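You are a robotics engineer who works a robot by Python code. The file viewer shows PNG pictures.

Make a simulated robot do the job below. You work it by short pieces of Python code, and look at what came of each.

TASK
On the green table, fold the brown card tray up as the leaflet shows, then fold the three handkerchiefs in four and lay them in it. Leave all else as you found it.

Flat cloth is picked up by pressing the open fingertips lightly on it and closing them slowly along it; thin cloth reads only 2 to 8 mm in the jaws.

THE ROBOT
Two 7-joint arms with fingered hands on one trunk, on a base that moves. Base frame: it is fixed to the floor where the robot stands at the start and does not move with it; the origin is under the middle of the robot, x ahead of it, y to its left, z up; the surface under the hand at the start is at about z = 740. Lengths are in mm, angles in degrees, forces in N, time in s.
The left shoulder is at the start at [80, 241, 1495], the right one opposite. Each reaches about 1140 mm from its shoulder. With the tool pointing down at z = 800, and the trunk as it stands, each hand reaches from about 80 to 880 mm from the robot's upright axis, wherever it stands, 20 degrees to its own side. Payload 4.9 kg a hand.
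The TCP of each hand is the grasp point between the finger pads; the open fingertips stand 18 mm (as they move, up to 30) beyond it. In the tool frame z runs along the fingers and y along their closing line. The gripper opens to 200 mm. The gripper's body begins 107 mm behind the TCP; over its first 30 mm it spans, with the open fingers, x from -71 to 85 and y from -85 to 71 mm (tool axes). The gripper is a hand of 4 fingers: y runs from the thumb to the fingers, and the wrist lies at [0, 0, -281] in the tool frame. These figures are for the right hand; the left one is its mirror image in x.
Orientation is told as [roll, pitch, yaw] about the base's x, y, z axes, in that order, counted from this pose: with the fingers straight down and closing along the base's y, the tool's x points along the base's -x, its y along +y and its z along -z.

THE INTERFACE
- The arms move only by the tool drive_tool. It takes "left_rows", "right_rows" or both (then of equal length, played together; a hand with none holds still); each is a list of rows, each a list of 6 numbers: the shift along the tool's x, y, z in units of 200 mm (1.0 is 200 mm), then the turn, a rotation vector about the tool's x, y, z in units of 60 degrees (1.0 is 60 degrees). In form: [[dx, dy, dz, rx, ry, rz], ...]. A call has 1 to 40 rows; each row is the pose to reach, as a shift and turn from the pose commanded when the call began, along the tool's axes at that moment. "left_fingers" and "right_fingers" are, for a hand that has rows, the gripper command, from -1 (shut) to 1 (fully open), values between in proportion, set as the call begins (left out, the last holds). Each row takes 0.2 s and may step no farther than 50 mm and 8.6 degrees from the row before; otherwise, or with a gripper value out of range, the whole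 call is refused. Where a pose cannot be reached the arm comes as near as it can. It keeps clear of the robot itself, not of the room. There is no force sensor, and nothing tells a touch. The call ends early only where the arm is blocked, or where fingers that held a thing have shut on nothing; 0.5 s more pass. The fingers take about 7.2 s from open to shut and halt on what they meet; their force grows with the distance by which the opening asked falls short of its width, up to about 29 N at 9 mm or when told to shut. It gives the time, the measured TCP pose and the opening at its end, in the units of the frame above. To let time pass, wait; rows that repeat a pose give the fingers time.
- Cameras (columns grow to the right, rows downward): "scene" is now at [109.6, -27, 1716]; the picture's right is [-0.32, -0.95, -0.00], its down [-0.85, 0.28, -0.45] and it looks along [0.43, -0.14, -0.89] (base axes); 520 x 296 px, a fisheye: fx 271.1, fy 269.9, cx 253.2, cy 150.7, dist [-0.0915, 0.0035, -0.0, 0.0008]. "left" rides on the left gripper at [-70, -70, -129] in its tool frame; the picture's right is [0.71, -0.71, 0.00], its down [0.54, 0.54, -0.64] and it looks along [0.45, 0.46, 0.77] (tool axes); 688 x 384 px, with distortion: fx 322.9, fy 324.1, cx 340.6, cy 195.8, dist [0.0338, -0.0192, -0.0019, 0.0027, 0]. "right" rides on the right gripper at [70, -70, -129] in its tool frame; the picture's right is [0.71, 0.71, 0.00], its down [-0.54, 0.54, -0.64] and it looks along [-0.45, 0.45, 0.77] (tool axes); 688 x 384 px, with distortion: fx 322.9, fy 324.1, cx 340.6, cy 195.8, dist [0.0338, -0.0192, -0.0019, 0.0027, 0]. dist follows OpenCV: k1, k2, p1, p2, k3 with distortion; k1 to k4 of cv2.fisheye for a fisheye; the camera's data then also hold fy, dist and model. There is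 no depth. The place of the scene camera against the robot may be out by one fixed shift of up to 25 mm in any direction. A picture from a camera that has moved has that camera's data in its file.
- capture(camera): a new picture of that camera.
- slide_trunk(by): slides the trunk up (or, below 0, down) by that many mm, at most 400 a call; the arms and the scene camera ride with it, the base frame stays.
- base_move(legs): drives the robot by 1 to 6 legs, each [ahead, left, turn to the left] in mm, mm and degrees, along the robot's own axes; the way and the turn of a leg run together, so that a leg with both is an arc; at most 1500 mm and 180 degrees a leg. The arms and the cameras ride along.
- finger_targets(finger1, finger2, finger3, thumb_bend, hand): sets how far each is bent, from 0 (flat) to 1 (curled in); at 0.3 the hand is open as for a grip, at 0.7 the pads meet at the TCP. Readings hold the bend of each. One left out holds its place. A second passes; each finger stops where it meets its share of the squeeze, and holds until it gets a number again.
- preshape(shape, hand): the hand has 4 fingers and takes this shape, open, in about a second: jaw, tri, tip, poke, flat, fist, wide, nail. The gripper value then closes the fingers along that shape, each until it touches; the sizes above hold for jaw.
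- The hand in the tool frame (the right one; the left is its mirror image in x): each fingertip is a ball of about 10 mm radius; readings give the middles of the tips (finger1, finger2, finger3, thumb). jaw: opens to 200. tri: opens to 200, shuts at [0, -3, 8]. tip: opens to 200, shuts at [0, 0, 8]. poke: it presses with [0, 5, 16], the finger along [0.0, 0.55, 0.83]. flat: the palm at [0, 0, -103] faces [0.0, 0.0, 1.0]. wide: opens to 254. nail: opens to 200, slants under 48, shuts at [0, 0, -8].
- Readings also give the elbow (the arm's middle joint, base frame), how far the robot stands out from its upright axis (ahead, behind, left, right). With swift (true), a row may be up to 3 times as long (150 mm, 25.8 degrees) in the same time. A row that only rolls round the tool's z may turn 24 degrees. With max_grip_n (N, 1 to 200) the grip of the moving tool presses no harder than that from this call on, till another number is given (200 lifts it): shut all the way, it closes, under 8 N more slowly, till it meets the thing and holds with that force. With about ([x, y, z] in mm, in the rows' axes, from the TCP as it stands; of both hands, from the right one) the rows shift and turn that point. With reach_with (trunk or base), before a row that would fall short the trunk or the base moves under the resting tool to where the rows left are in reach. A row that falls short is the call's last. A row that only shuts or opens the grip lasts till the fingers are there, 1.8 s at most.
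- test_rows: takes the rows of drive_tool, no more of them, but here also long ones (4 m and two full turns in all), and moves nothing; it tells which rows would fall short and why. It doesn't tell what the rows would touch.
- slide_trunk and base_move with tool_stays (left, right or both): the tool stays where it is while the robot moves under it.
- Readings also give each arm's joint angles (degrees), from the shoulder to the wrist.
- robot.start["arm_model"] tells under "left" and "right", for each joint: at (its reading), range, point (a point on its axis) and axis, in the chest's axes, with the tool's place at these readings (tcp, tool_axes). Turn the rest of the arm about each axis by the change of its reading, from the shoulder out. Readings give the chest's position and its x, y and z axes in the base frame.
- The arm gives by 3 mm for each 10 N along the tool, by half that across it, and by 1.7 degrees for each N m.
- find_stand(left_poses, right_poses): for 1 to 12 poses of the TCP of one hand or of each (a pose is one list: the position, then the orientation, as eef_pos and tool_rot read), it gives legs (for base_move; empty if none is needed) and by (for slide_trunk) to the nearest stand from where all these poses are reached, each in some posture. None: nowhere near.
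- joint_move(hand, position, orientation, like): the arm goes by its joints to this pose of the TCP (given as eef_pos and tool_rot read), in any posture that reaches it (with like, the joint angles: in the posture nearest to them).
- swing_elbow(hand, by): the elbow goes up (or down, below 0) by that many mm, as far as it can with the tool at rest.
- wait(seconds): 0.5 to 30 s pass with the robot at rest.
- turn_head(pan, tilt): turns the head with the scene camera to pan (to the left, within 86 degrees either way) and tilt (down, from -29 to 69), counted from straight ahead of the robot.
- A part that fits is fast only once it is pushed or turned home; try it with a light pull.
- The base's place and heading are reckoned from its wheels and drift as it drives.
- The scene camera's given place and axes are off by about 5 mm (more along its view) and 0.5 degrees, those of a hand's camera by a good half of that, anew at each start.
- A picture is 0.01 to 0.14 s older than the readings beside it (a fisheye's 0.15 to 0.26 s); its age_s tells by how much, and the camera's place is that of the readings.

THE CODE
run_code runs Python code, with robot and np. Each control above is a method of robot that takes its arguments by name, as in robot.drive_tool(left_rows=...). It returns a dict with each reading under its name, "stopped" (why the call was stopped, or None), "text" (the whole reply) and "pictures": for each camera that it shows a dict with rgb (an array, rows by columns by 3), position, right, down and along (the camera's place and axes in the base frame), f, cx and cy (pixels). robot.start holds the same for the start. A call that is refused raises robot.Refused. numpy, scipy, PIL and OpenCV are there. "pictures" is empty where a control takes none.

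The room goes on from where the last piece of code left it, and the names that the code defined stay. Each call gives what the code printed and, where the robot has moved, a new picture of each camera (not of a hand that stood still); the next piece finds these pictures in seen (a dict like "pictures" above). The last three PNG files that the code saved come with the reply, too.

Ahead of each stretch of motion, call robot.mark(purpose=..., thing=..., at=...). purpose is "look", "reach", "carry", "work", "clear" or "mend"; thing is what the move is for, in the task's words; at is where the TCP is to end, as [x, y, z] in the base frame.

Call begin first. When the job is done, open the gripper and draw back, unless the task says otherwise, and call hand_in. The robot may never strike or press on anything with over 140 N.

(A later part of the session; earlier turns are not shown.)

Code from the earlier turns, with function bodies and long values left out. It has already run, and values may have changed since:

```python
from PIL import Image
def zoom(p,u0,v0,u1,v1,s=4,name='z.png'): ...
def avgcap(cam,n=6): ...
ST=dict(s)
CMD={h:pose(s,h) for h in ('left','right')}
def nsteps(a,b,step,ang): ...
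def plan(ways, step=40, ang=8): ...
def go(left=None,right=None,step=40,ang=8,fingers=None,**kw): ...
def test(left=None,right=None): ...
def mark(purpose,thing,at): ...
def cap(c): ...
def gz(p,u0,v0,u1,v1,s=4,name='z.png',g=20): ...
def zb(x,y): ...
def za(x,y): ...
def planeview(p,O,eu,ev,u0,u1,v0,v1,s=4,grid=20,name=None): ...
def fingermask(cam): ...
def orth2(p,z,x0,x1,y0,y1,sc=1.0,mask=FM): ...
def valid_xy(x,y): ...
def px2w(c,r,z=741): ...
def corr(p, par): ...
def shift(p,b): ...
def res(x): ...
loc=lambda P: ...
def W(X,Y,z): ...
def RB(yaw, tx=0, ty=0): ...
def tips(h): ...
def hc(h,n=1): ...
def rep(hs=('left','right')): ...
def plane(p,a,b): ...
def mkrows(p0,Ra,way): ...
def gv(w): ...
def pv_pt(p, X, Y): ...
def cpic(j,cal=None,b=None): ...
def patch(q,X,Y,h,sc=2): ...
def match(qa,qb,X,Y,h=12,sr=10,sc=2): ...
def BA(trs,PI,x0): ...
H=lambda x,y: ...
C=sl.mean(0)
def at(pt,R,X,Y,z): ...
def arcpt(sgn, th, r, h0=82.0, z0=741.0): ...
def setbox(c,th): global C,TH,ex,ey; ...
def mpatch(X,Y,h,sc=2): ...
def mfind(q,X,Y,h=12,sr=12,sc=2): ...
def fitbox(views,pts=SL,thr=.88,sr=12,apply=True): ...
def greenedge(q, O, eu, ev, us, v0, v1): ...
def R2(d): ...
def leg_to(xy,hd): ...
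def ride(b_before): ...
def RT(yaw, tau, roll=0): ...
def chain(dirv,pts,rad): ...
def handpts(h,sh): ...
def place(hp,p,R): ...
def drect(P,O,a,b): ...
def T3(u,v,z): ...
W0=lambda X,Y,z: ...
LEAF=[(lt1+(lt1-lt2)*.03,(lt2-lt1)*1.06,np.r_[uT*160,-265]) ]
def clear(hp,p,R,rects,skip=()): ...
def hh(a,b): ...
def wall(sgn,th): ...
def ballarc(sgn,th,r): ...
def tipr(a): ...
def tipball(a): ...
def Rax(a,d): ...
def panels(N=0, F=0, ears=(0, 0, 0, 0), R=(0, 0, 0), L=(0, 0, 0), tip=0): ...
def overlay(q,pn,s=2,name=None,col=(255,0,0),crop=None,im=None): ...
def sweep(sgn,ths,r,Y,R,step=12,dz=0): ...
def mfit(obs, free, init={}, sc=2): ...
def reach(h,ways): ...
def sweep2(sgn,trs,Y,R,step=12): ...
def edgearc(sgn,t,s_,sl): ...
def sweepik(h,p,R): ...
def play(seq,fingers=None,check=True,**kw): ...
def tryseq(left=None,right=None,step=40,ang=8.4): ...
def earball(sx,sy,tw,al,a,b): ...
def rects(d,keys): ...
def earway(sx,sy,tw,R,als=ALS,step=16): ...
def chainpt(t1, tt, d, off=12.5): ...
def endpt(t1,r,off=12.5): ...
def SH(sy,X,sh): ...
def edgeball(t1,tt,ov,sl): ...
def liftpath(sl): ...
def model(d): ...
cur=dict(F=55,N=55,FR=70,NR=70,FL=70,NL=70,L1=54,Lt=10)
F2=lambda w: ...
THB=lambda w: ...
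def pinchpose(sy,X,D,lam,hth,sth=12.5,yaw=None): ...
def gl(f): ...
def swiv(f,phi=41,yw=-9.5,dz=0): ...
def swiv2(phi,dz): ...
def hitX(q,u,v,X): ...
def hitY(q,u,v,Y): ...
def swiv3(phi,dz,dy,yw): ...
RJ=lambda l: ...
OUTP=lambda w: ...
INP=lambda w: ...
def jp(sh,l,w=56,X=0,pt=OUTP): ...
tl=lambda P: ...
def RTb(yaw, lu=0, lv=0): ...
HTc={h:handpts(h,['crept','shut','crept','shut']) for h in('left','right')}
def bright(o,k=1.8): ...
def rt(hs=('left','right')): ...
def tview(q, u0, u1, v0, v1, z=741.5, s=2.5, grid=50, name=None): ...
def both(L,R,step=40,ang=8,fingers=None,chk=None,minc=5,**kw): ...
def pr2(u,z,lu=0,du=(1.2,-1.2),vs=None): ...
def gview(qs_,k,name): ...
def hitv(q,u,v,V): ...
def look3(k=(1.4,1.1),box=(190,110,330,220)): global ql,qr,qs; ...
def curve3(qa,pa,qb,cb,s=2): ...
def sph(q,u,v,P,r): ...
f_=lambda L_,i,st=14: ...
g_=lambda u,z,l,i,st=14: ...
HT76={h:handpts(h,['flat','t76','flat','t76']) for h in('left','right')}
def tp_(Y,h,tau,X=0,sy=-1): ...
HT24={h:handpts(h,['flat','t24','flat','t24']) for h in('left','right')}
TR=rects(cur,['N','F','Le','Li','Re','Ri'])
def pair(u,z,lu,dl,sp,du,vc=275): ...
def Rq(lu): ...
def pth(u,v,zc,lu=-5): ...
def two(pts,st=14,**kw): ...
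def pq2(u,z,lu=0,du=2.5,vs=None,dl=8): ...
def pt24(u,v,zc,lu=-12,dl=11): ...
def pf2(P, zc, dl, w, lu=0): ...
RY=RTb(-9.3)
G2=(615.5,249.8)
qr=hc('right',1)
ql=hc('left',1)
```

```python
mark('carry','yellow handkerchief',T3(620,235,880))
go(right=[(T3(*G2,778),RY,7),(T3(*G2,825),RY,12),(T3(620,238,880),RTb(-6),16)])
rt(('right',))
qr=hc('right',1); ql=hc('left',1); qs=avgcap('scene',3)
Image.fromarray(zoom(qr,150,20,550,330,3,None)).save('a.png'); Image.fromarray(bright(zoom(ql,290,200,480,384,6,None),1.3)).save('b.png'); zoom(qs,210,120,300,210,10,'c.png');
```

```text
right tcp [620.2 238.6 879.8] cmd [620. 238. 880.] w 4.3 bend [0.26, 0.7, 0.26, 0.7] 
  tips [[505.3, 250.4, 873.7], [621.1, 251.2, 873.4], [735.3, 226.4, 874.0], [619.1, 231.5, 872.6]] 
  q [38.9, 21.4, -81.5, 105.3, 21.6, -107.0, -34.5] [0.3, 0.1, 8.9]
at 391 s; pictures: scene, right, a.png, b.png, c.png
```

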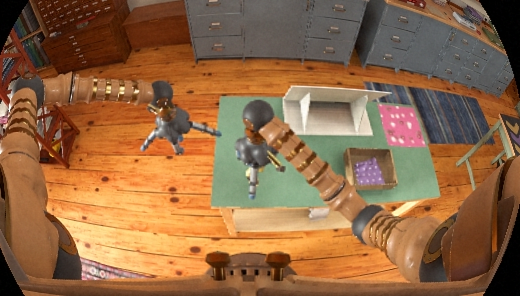

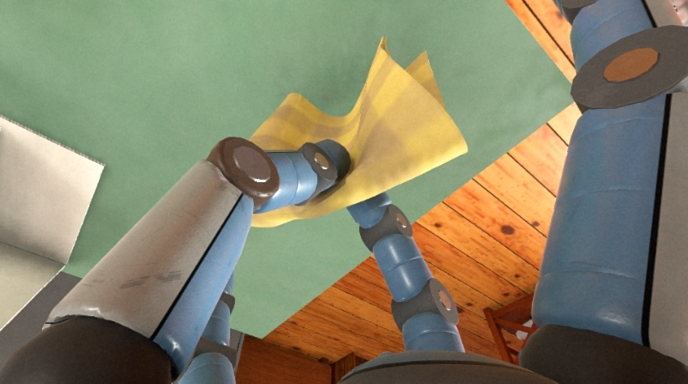

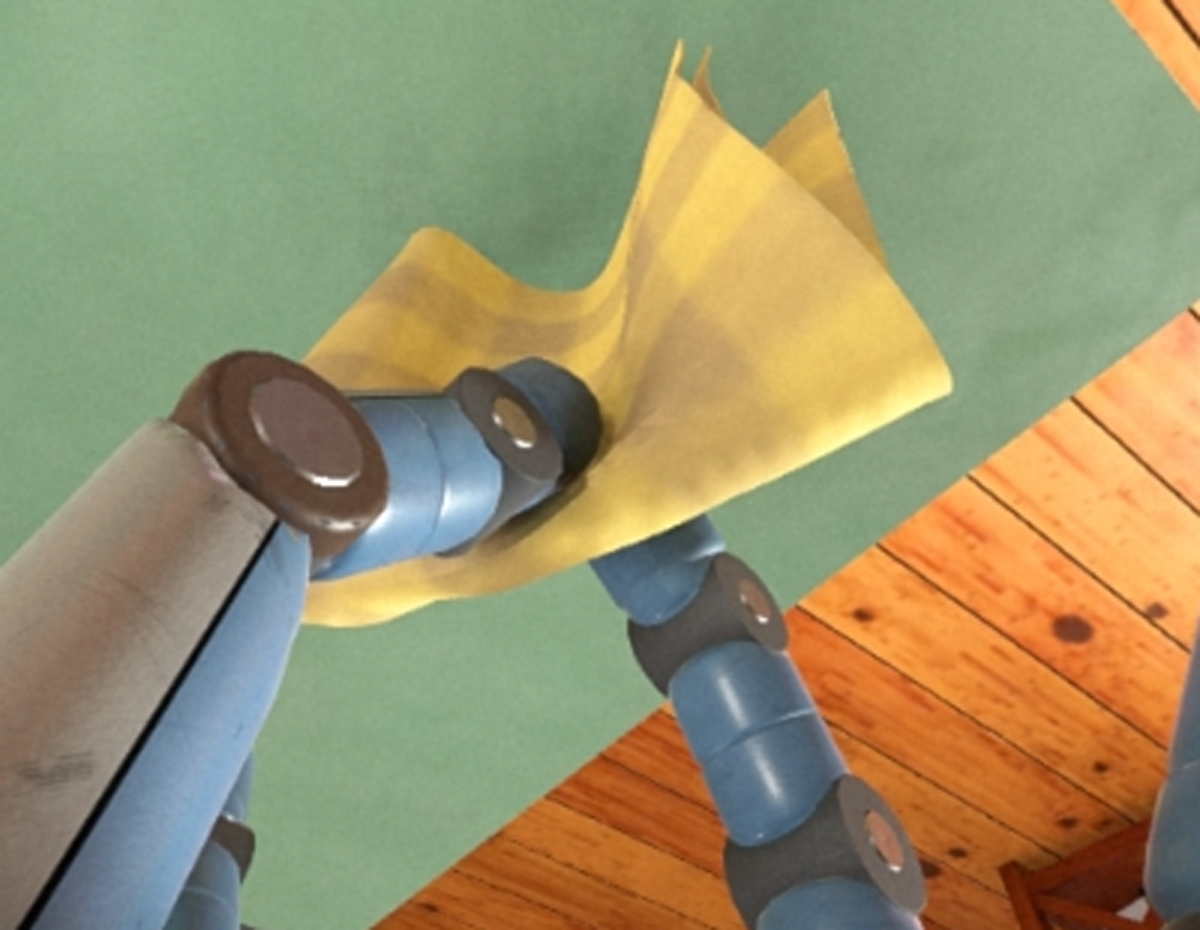

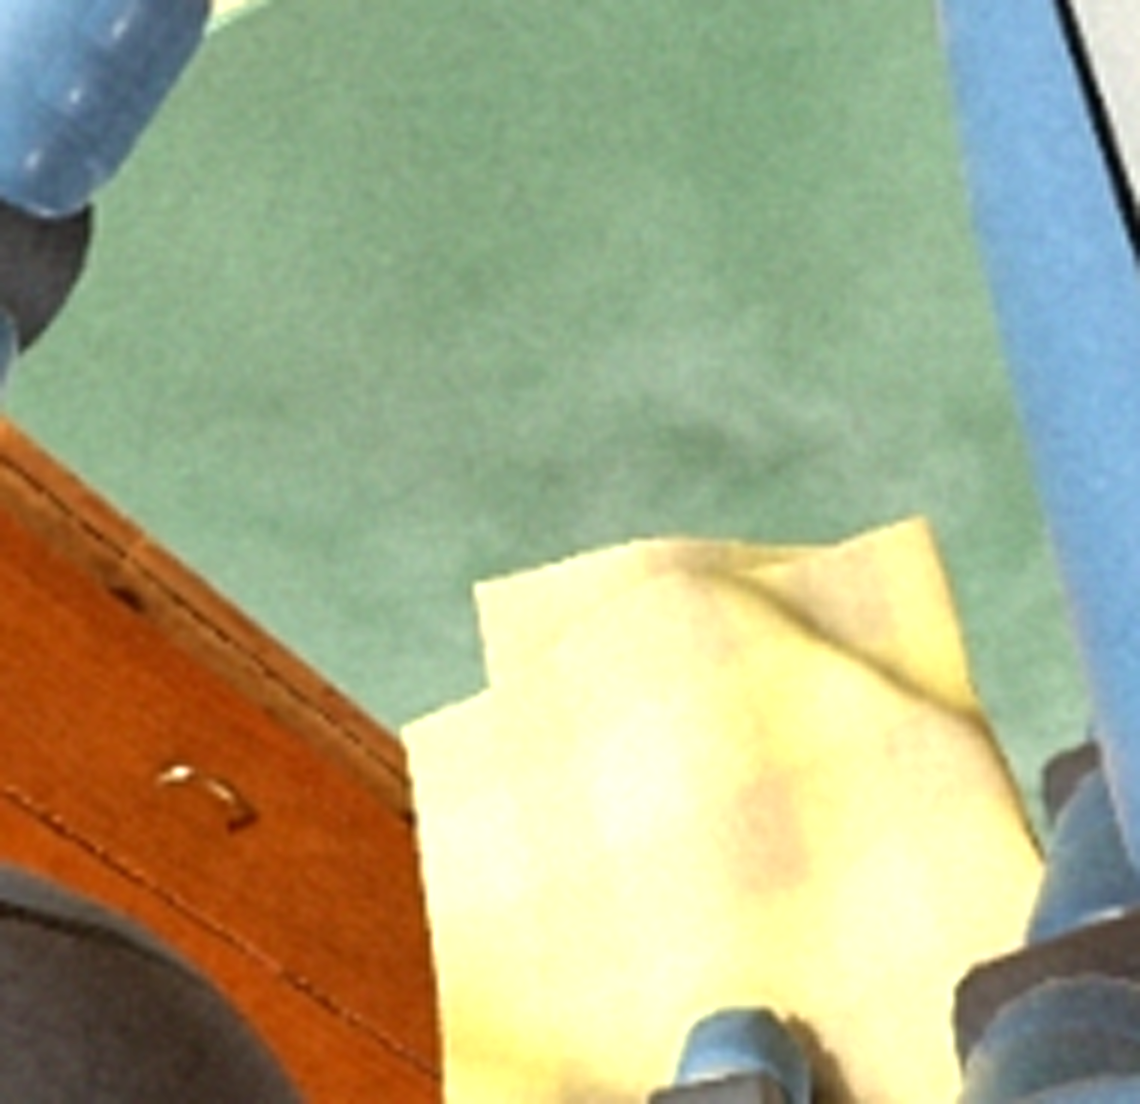

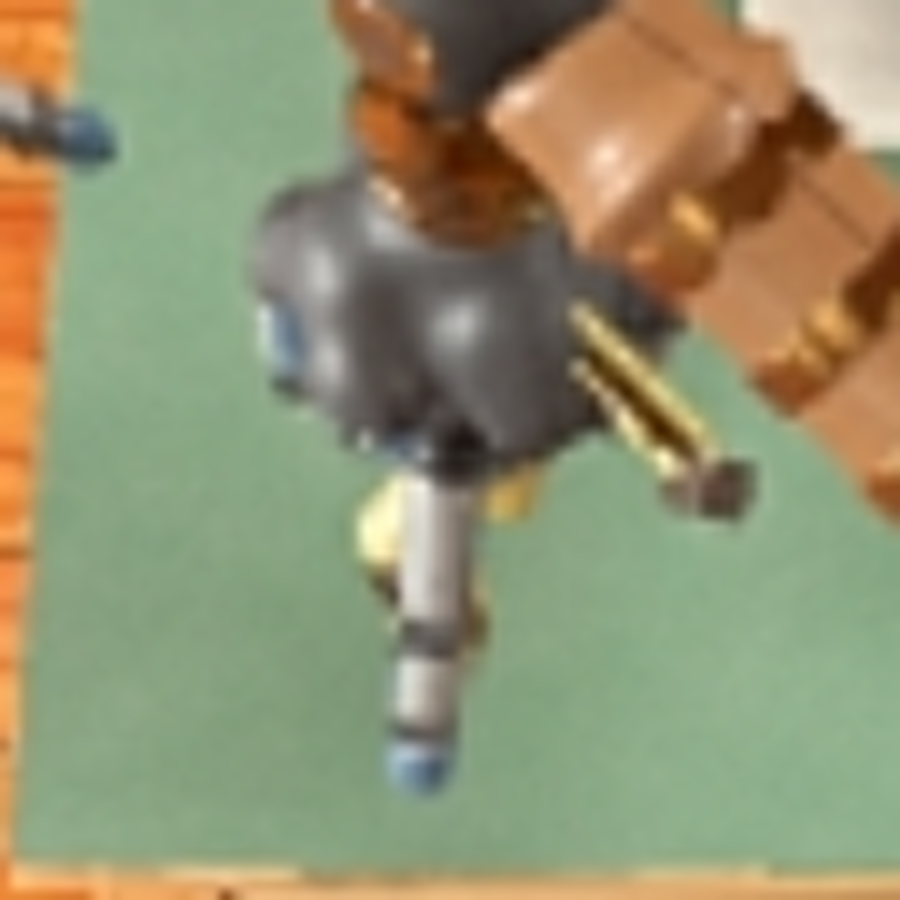

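```python
IN=[(190,126,0,36),(125,112,8,16),(98,96,14,12),(70,81,18,12)]
ways=[tp_(*x[:3])+(x[3],) for x in IN]
print([clear(HTc['right'],*w[:2],TR) for w in ways])
mark('carry','yellow handkerchief',tp_(-27,34,8)[0])
go(right=ways)
qr=hc('right',1); qs=avgcap('scene',2)
overlay(qr,model(cur),2,'a.png',im=bright(zoom(qr,0,0,688,384,2,None),1.2))
zoom(qs,310,120,430,210,8,'b.png');
```

```text
[(np.float64(88.4), np.str_('th')), (np.float64(41.3), np.str_('th')), (np.float64(26.1), np.str_('th')), (np.float64(22.6), np.str_('f2'))]
at 396 s; pictures: scene, right, a.png, b.png
```

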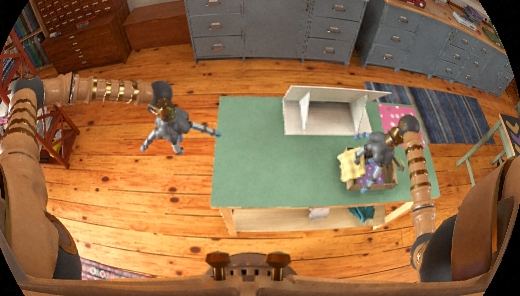

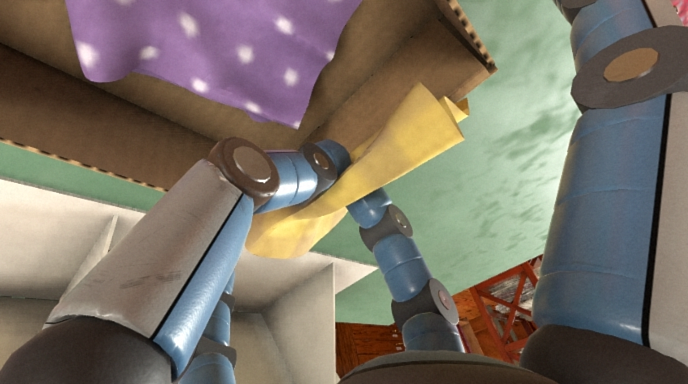

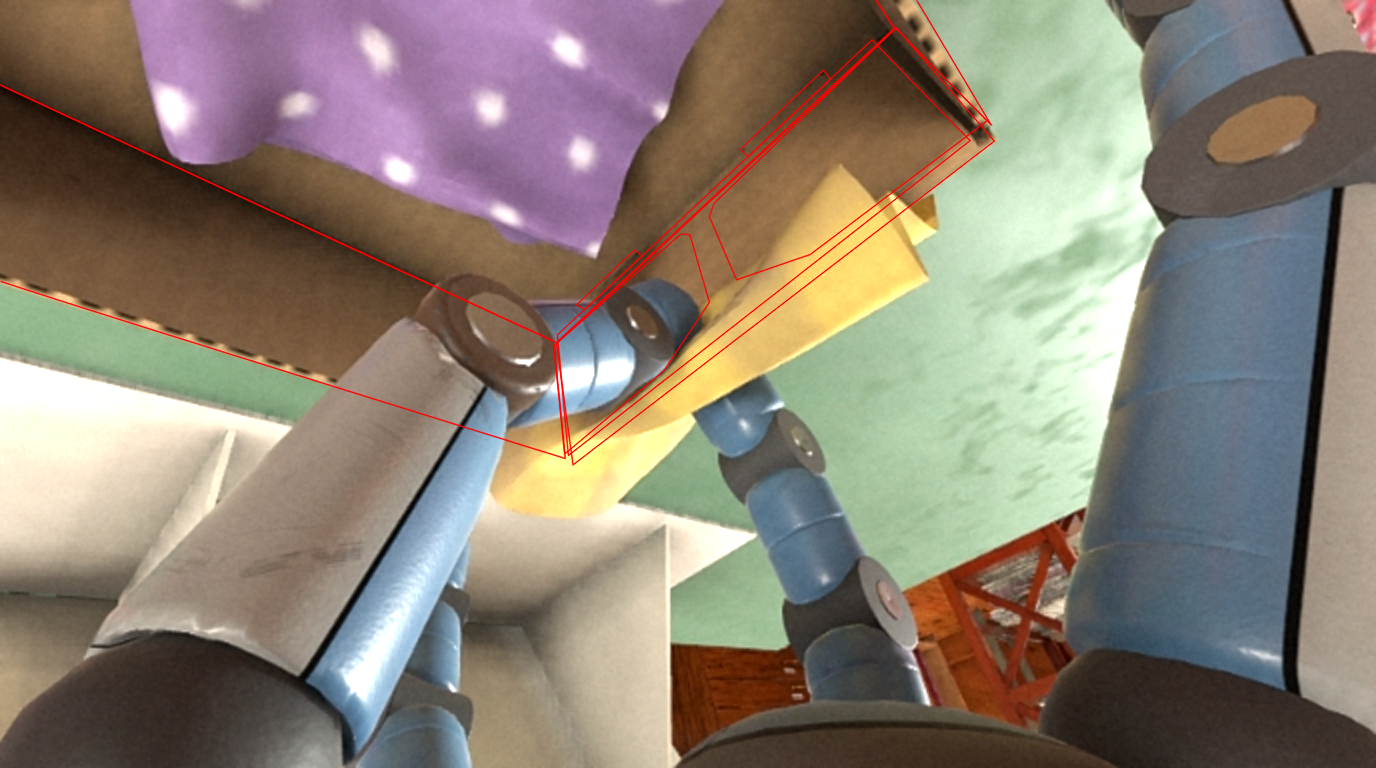

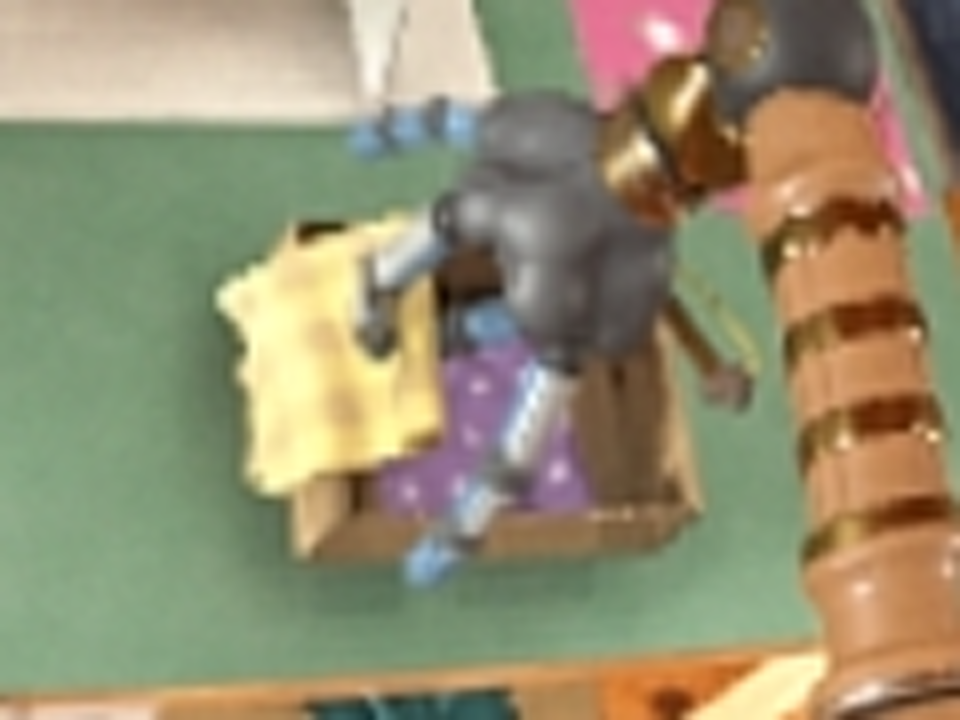

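```python
ways=[tp_(*x,X=-5)+(12,) for x in [(40,63,20),(10,47,18),(-18,38,12),(-30,35,8)]]
print([clear(HTc['right'],*w[:2],TR) for w in ways])
go(right=ways)
qr=hc('right',1); qs=avgcap('scene',3)
Image.fromarray(bright(zoom(qr,0,0,688,384,2,None),1.2)).save('a.png')
zoom(qs,310,120,430,210,8,'b.png');
```

```text
[(np.float64(17.1), np.str_('f3')), (np.float64(15.0), np.str_('f3')), (np.float64(14.1), np.str_('f3')), (np.float64(12.8), np.str_('f3'))]
at 398 s; pictures: scene, right, a.png, b.png
```

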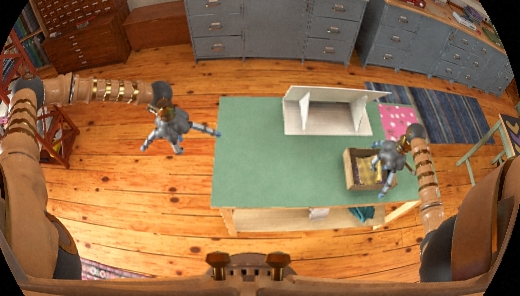

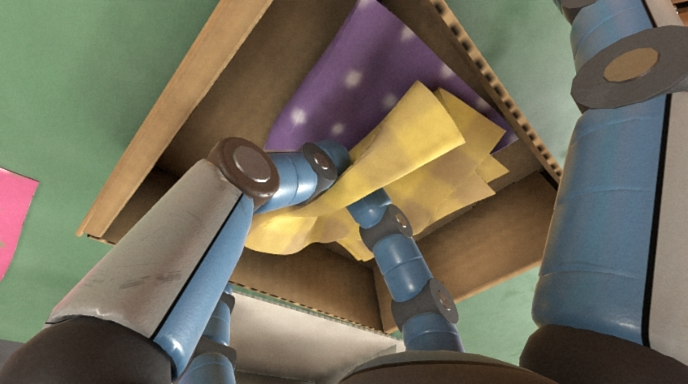

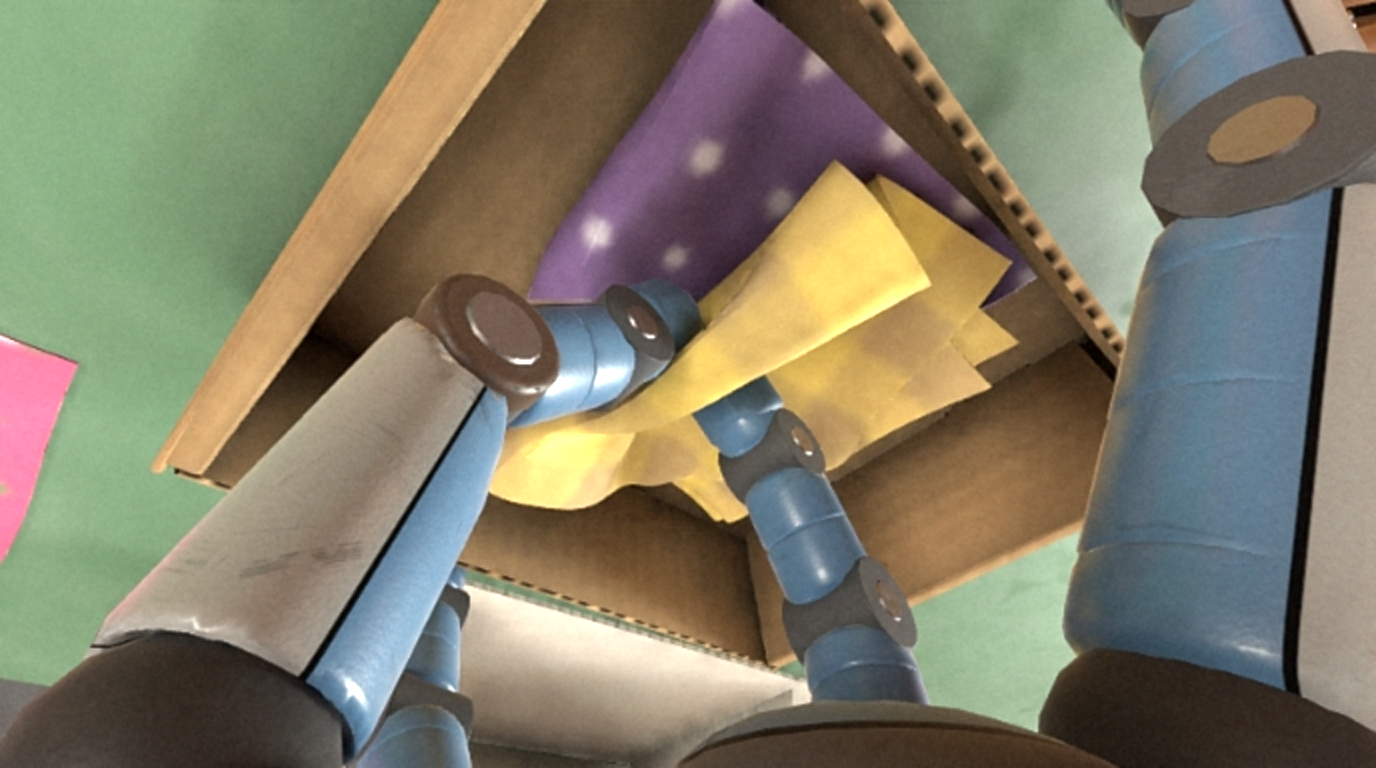

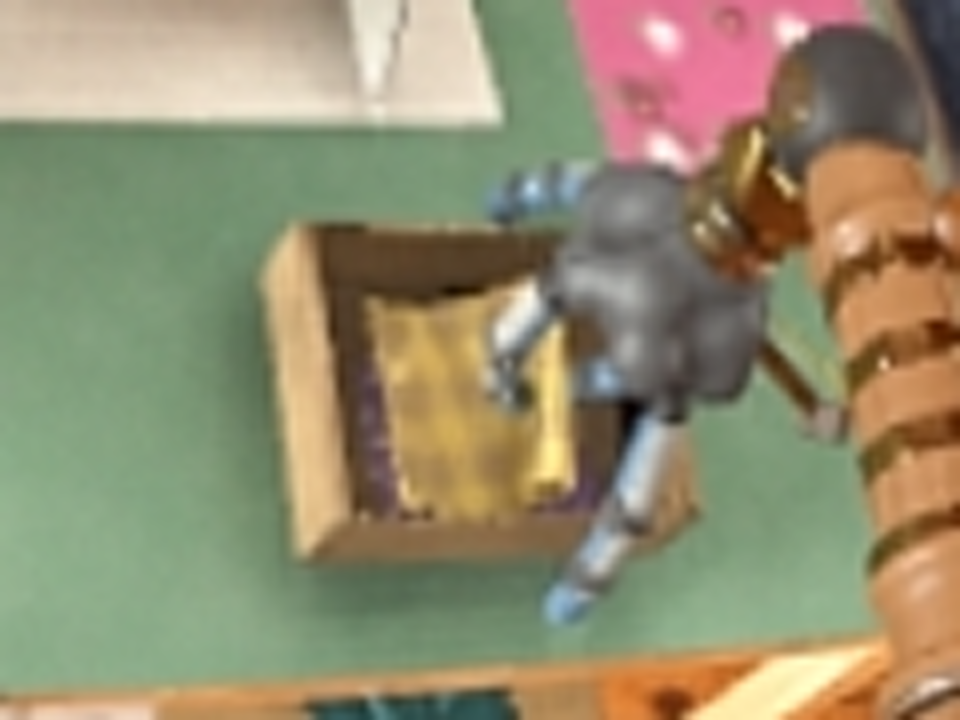

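```python
OUT=[(-30,34,7),(-30,34,7),(-31,34,7),(-41,38,3),(-54,46,-2),(-61,60,-4),(-58,87,-2),(-45,135,0)]
ways=[tp_(*x,X=-5)+(9 if i<6 else 25,) for i,x in enumerate(OUT)]
print([clear(HT24['right'],*w[:2],TR) for w in ways])
mark('clear','yellow handkerchief',ways[-1][0])
go(right=ways,fingers={'right':gv(24)})
qr=hc('right',3); qs=avgcap('scene',4); q_yel=qr
Image.fromarray(bright(zoom(qr,0,0,688,384,2,None),1.2)).save('a.png')
zoom(qs,310,120,430,210,8,'b.png'); tview(qr,540,760,-370,-110,z=752,s=4,grid=50,name='c.png');
```

```text
[(np.float64(10.0), np.str_('th')), (np.float64(10.0), np.str_('th')), (np.float64(9.3), np.str_('th')), (np.float64(10.7), np.str_('th')), (np.float64(10.6), np.str_('th')), (np.float64(8.4), np.str_('th')), (np.float64(25.1), np.str_('th')), (np.float64(72.6), np.str_('th'))]
at 402 s; pictures: scene, right, a.png, b.png, c.png
```

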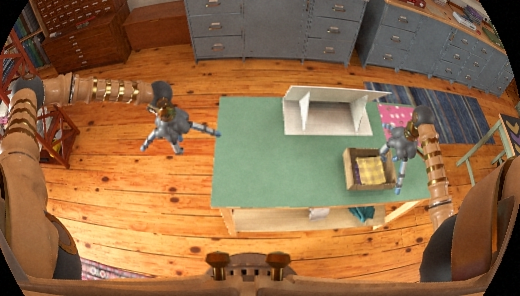

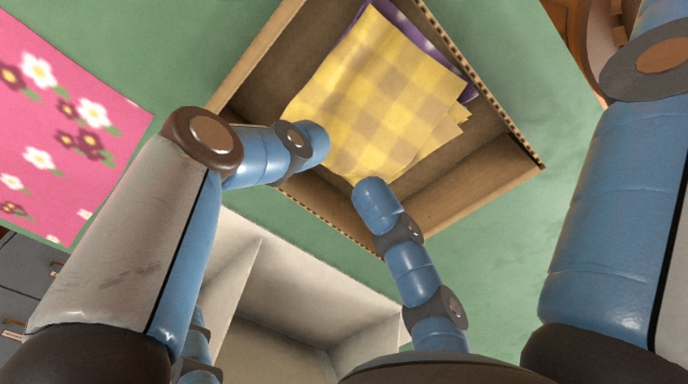

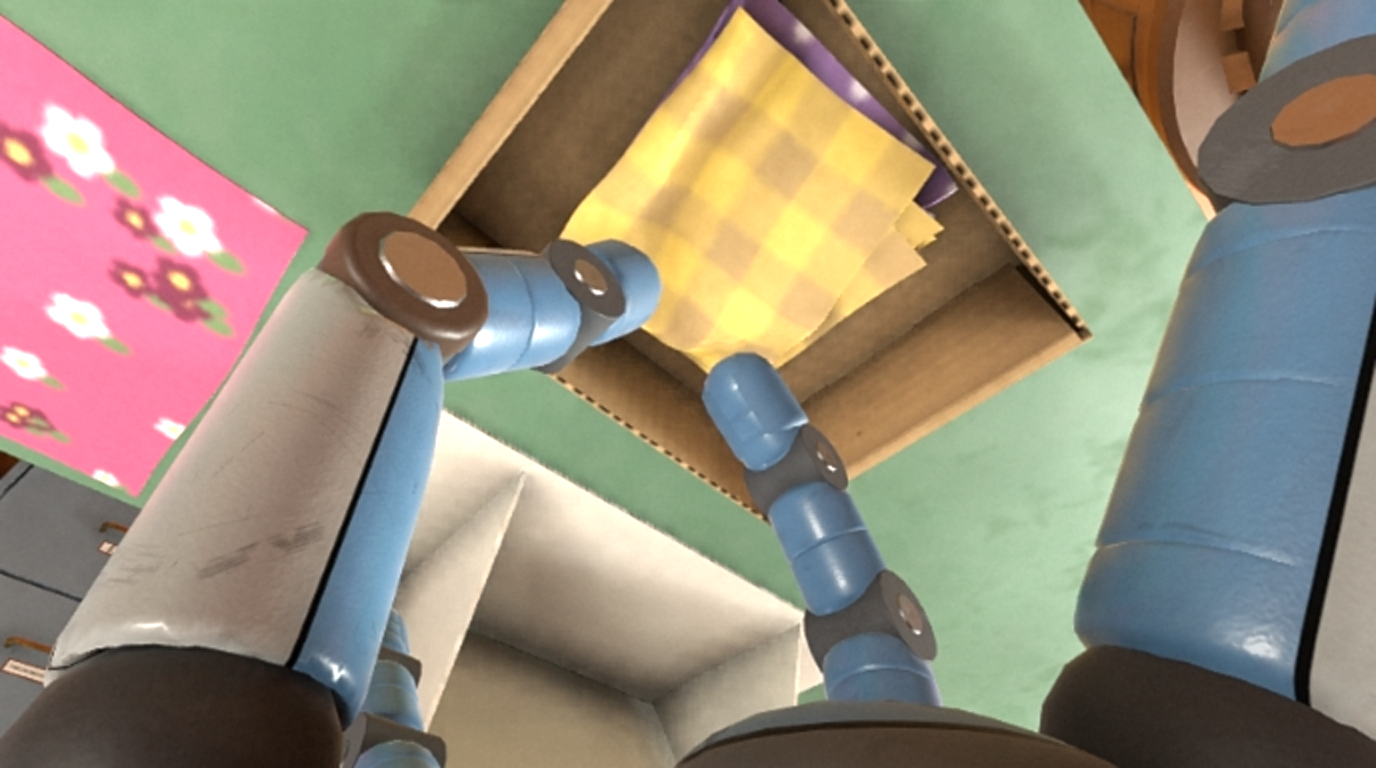

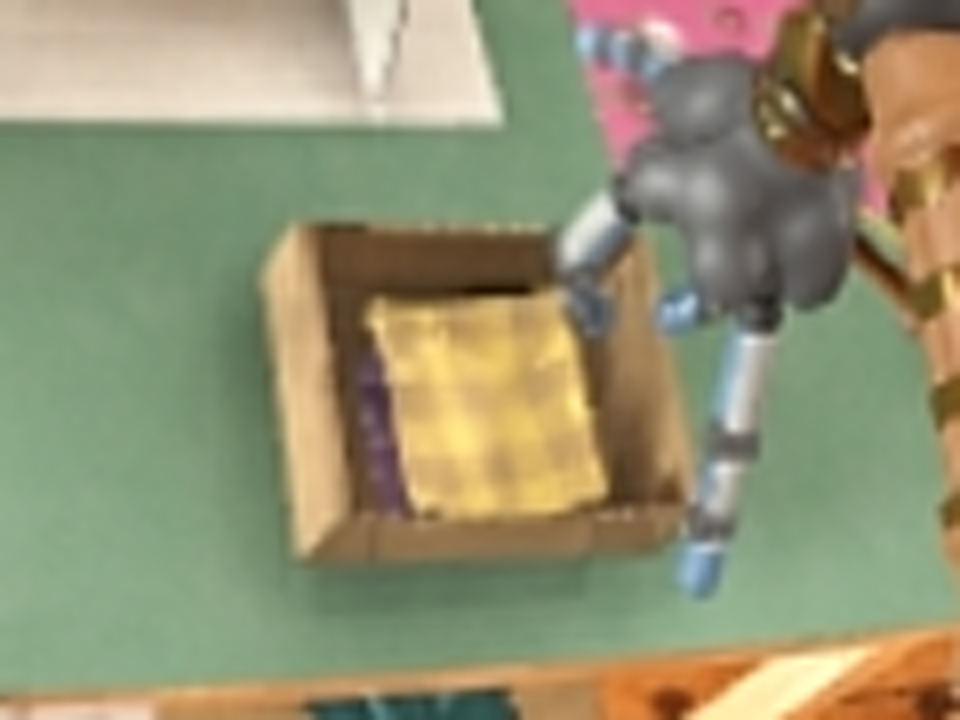

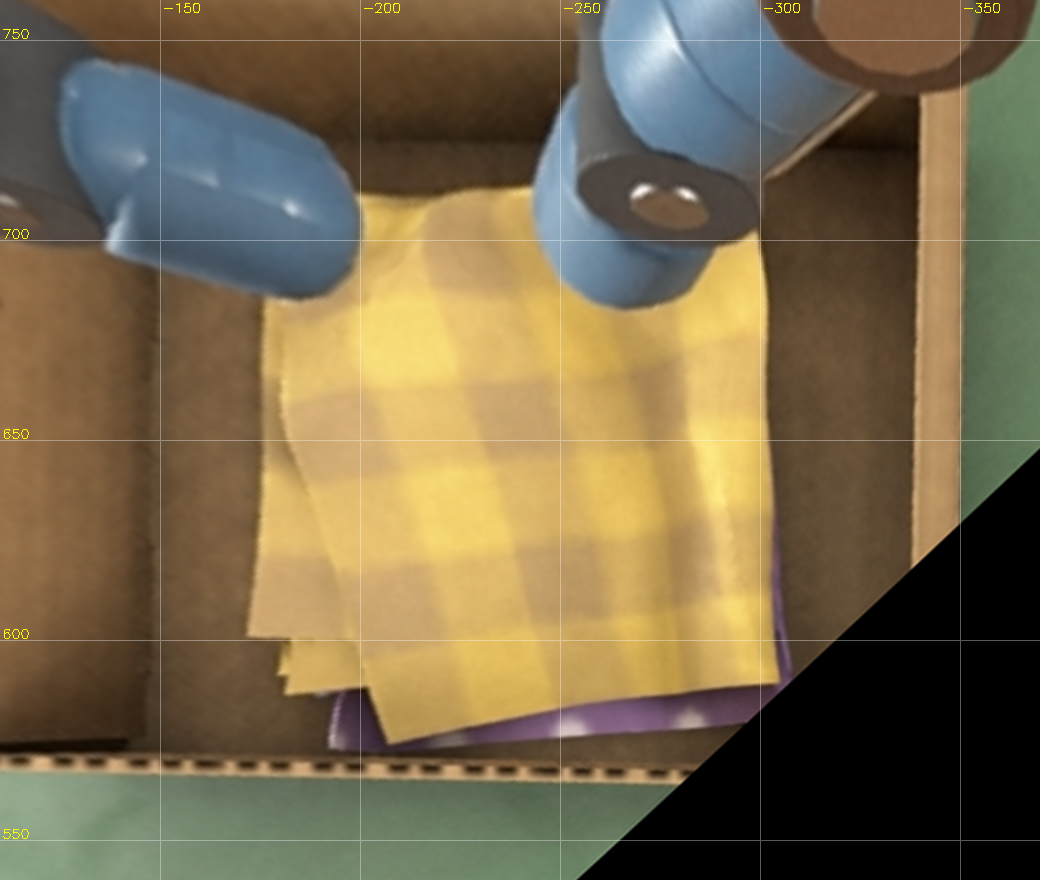

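```python
s0=robot.start['pictures']['scene']
print({k:v for k,v in s0.items() if k!='rgb'})
Image.fromarray(np.vstack([zoom(s0,0,0,520,296,2.4,None),zoom(qs,0,0,520,296,2.4,None)])).save('a.png')
a=tview(s0,-700,1300,-1700,500,z=0,s=.4,grid=200); b=tview(qs,-700,1300,-1700,500,z=0,s=.4,grid=200)
Image.fromarray(np.hstack([a,b])).save('b.png')
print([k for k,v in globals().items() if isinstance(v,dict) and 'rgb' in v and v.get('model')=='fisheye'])
print(ST['stands out'])
```

```text
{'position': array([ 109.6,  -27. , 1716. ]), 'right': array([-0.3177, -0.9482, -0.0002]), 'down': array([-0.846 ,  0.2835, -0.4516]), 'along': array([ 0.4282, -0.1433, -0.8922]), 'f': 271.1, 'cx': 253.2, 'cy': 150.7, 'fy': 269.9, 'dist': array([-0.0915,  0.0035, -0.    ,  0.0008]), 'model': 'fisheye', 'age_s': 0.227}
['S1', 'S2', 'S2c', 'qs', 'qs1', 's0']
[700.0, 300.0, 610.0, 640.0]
at 402 s; pictures: a.png, b.png
```

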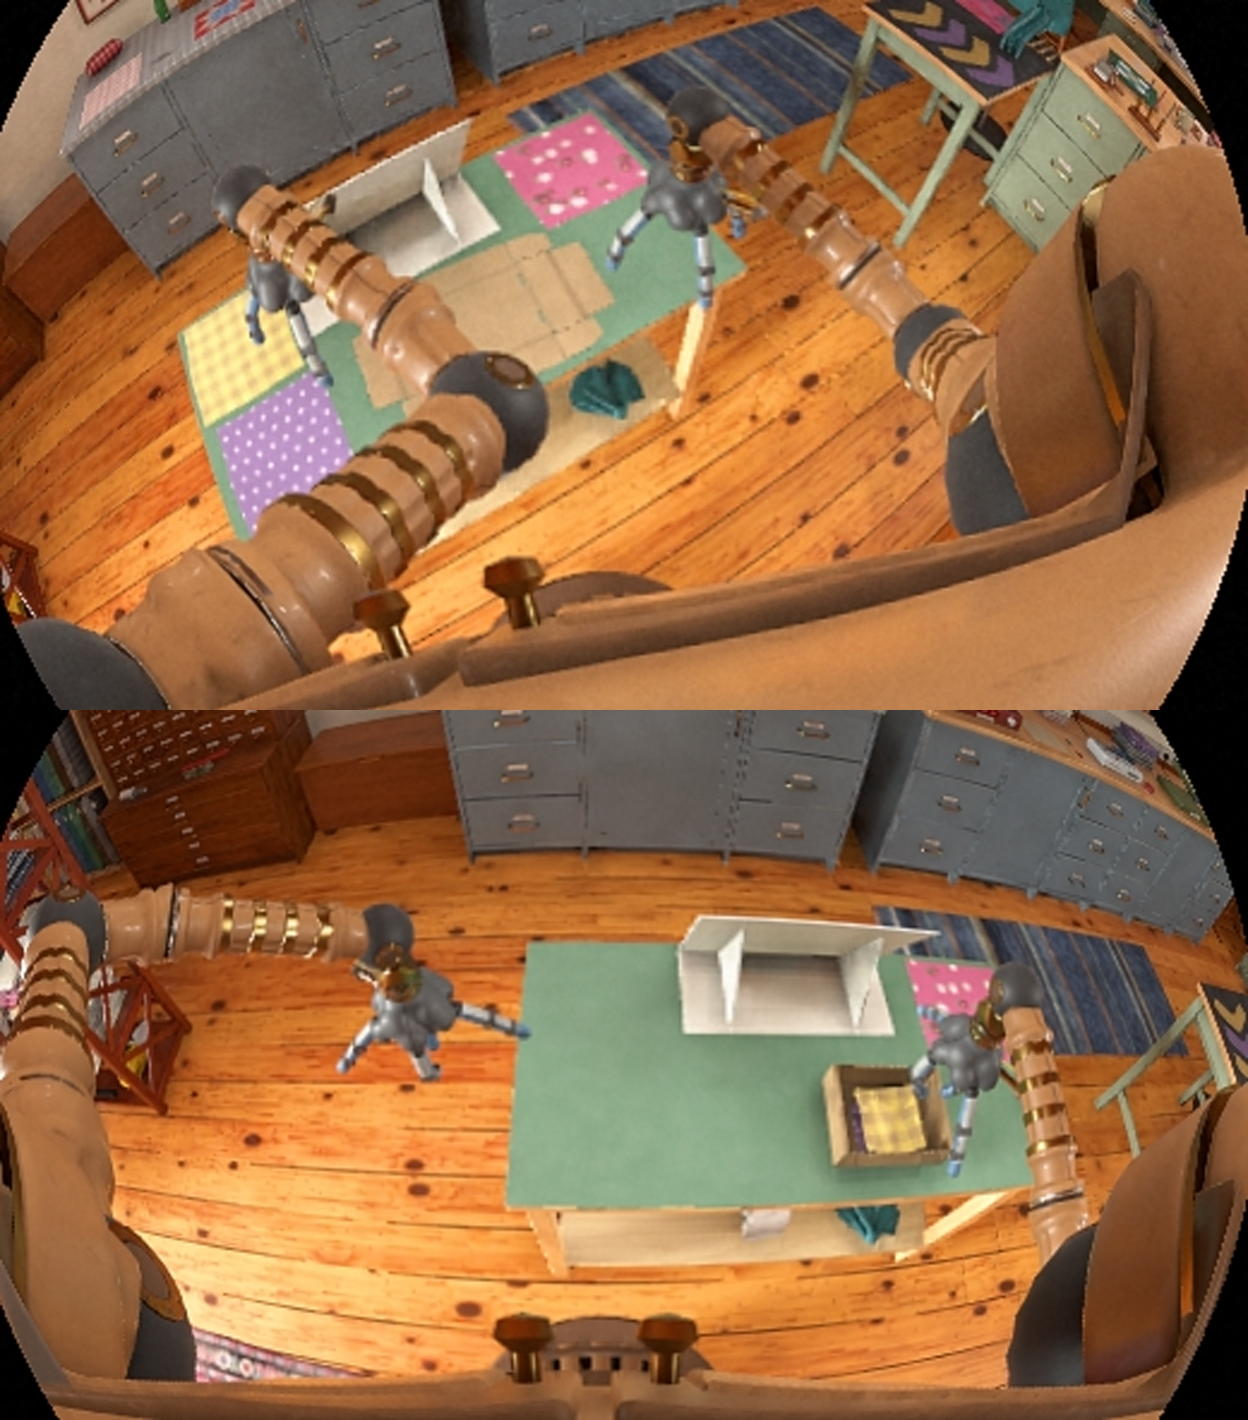

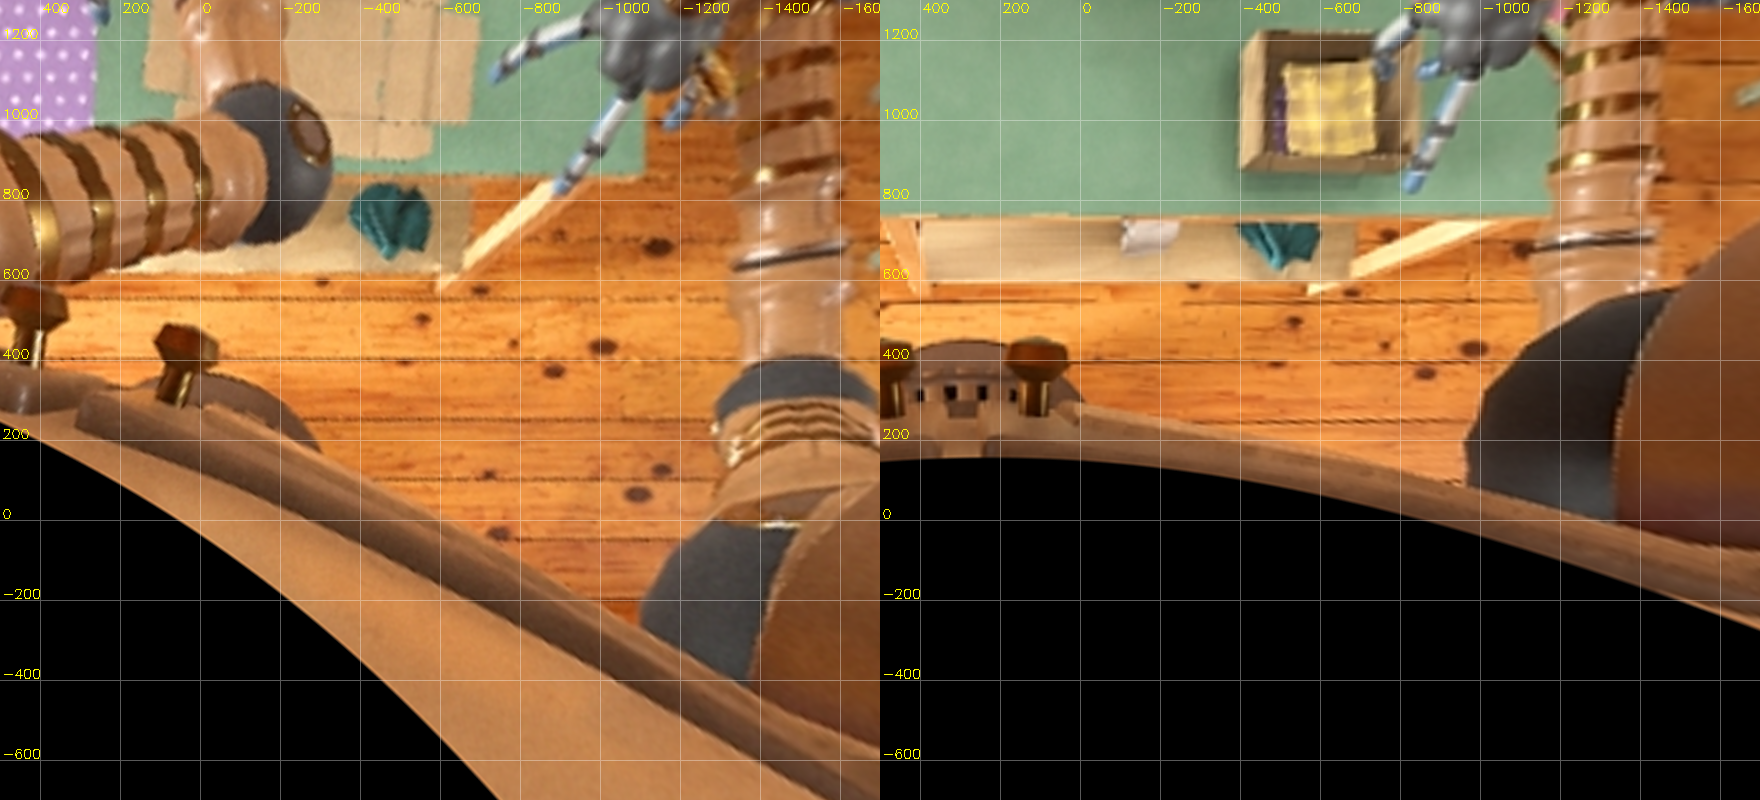

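```python
uc,vc=tl(C)[:2]; R90=RTb(90)
ways=[(T3(uc-3,vc-95,875),RTb(55),30),(T3(uc-4,vc-128,835),R90,25),(T3(uc-4,vc-128,794),R90,14)]
seq=plan({'right':ways})
print([float(clear(HT76['right'],*w[:2],TR)[0]) for w in seq['right']], min(clear(HT76['right'],*w[:2],LEAF)[0] for w in seq['right']))
push=[(T3(uc-4,vc-112,794),R90,5),(T3(uc-4,vc+2,794),R90,13),(T3(uc-4,vc+14,794),R90,6)]
print(tryseq(right=ways+push))
mark('reach','card tray',ways[-1][0])
go(right=ways,fingers={'right':gv(76)})
mark('work','card tray',push[-1][0])
go(right=push)
rt(('right',))
qr=hc('right',2); qs=avgcap('scene',3)
Image.fromarray(bright(zoom(qr,0,0,688,384,2,None),1.2)).save('a.png')
tview(qs,480,900,-500,100,z=801,s=2,name='b.png');
```

```text
[63.7, 62.3, 60.9, 59.7, 58.6, 57.6, 56.6, 55.6, 48.2, 38.8, 30.1, 23.6, 20.9, 12.0, 9.4, 9.0] 119.6
every row is in reach
right tcp [ 645.  -226.3  793.4] cmd [ 644.9 -227.1  794. ] w 75.8 bend [0.0, 0.55, 0.0, 0.55] 
  tips [[645.2, -370.9, 804.4], [596.7, -226.8, 785.4], [644.5, -81.1, 806.7], [692.4, -227.3, 786.0]] 
  q [74.4, 69.4, -124.8, 91.7, 63.6, -58.0, -148.0] [-0.1, -0.1, 105.2]
at 409 s; pictures: scene, right, a.png, b.png
```

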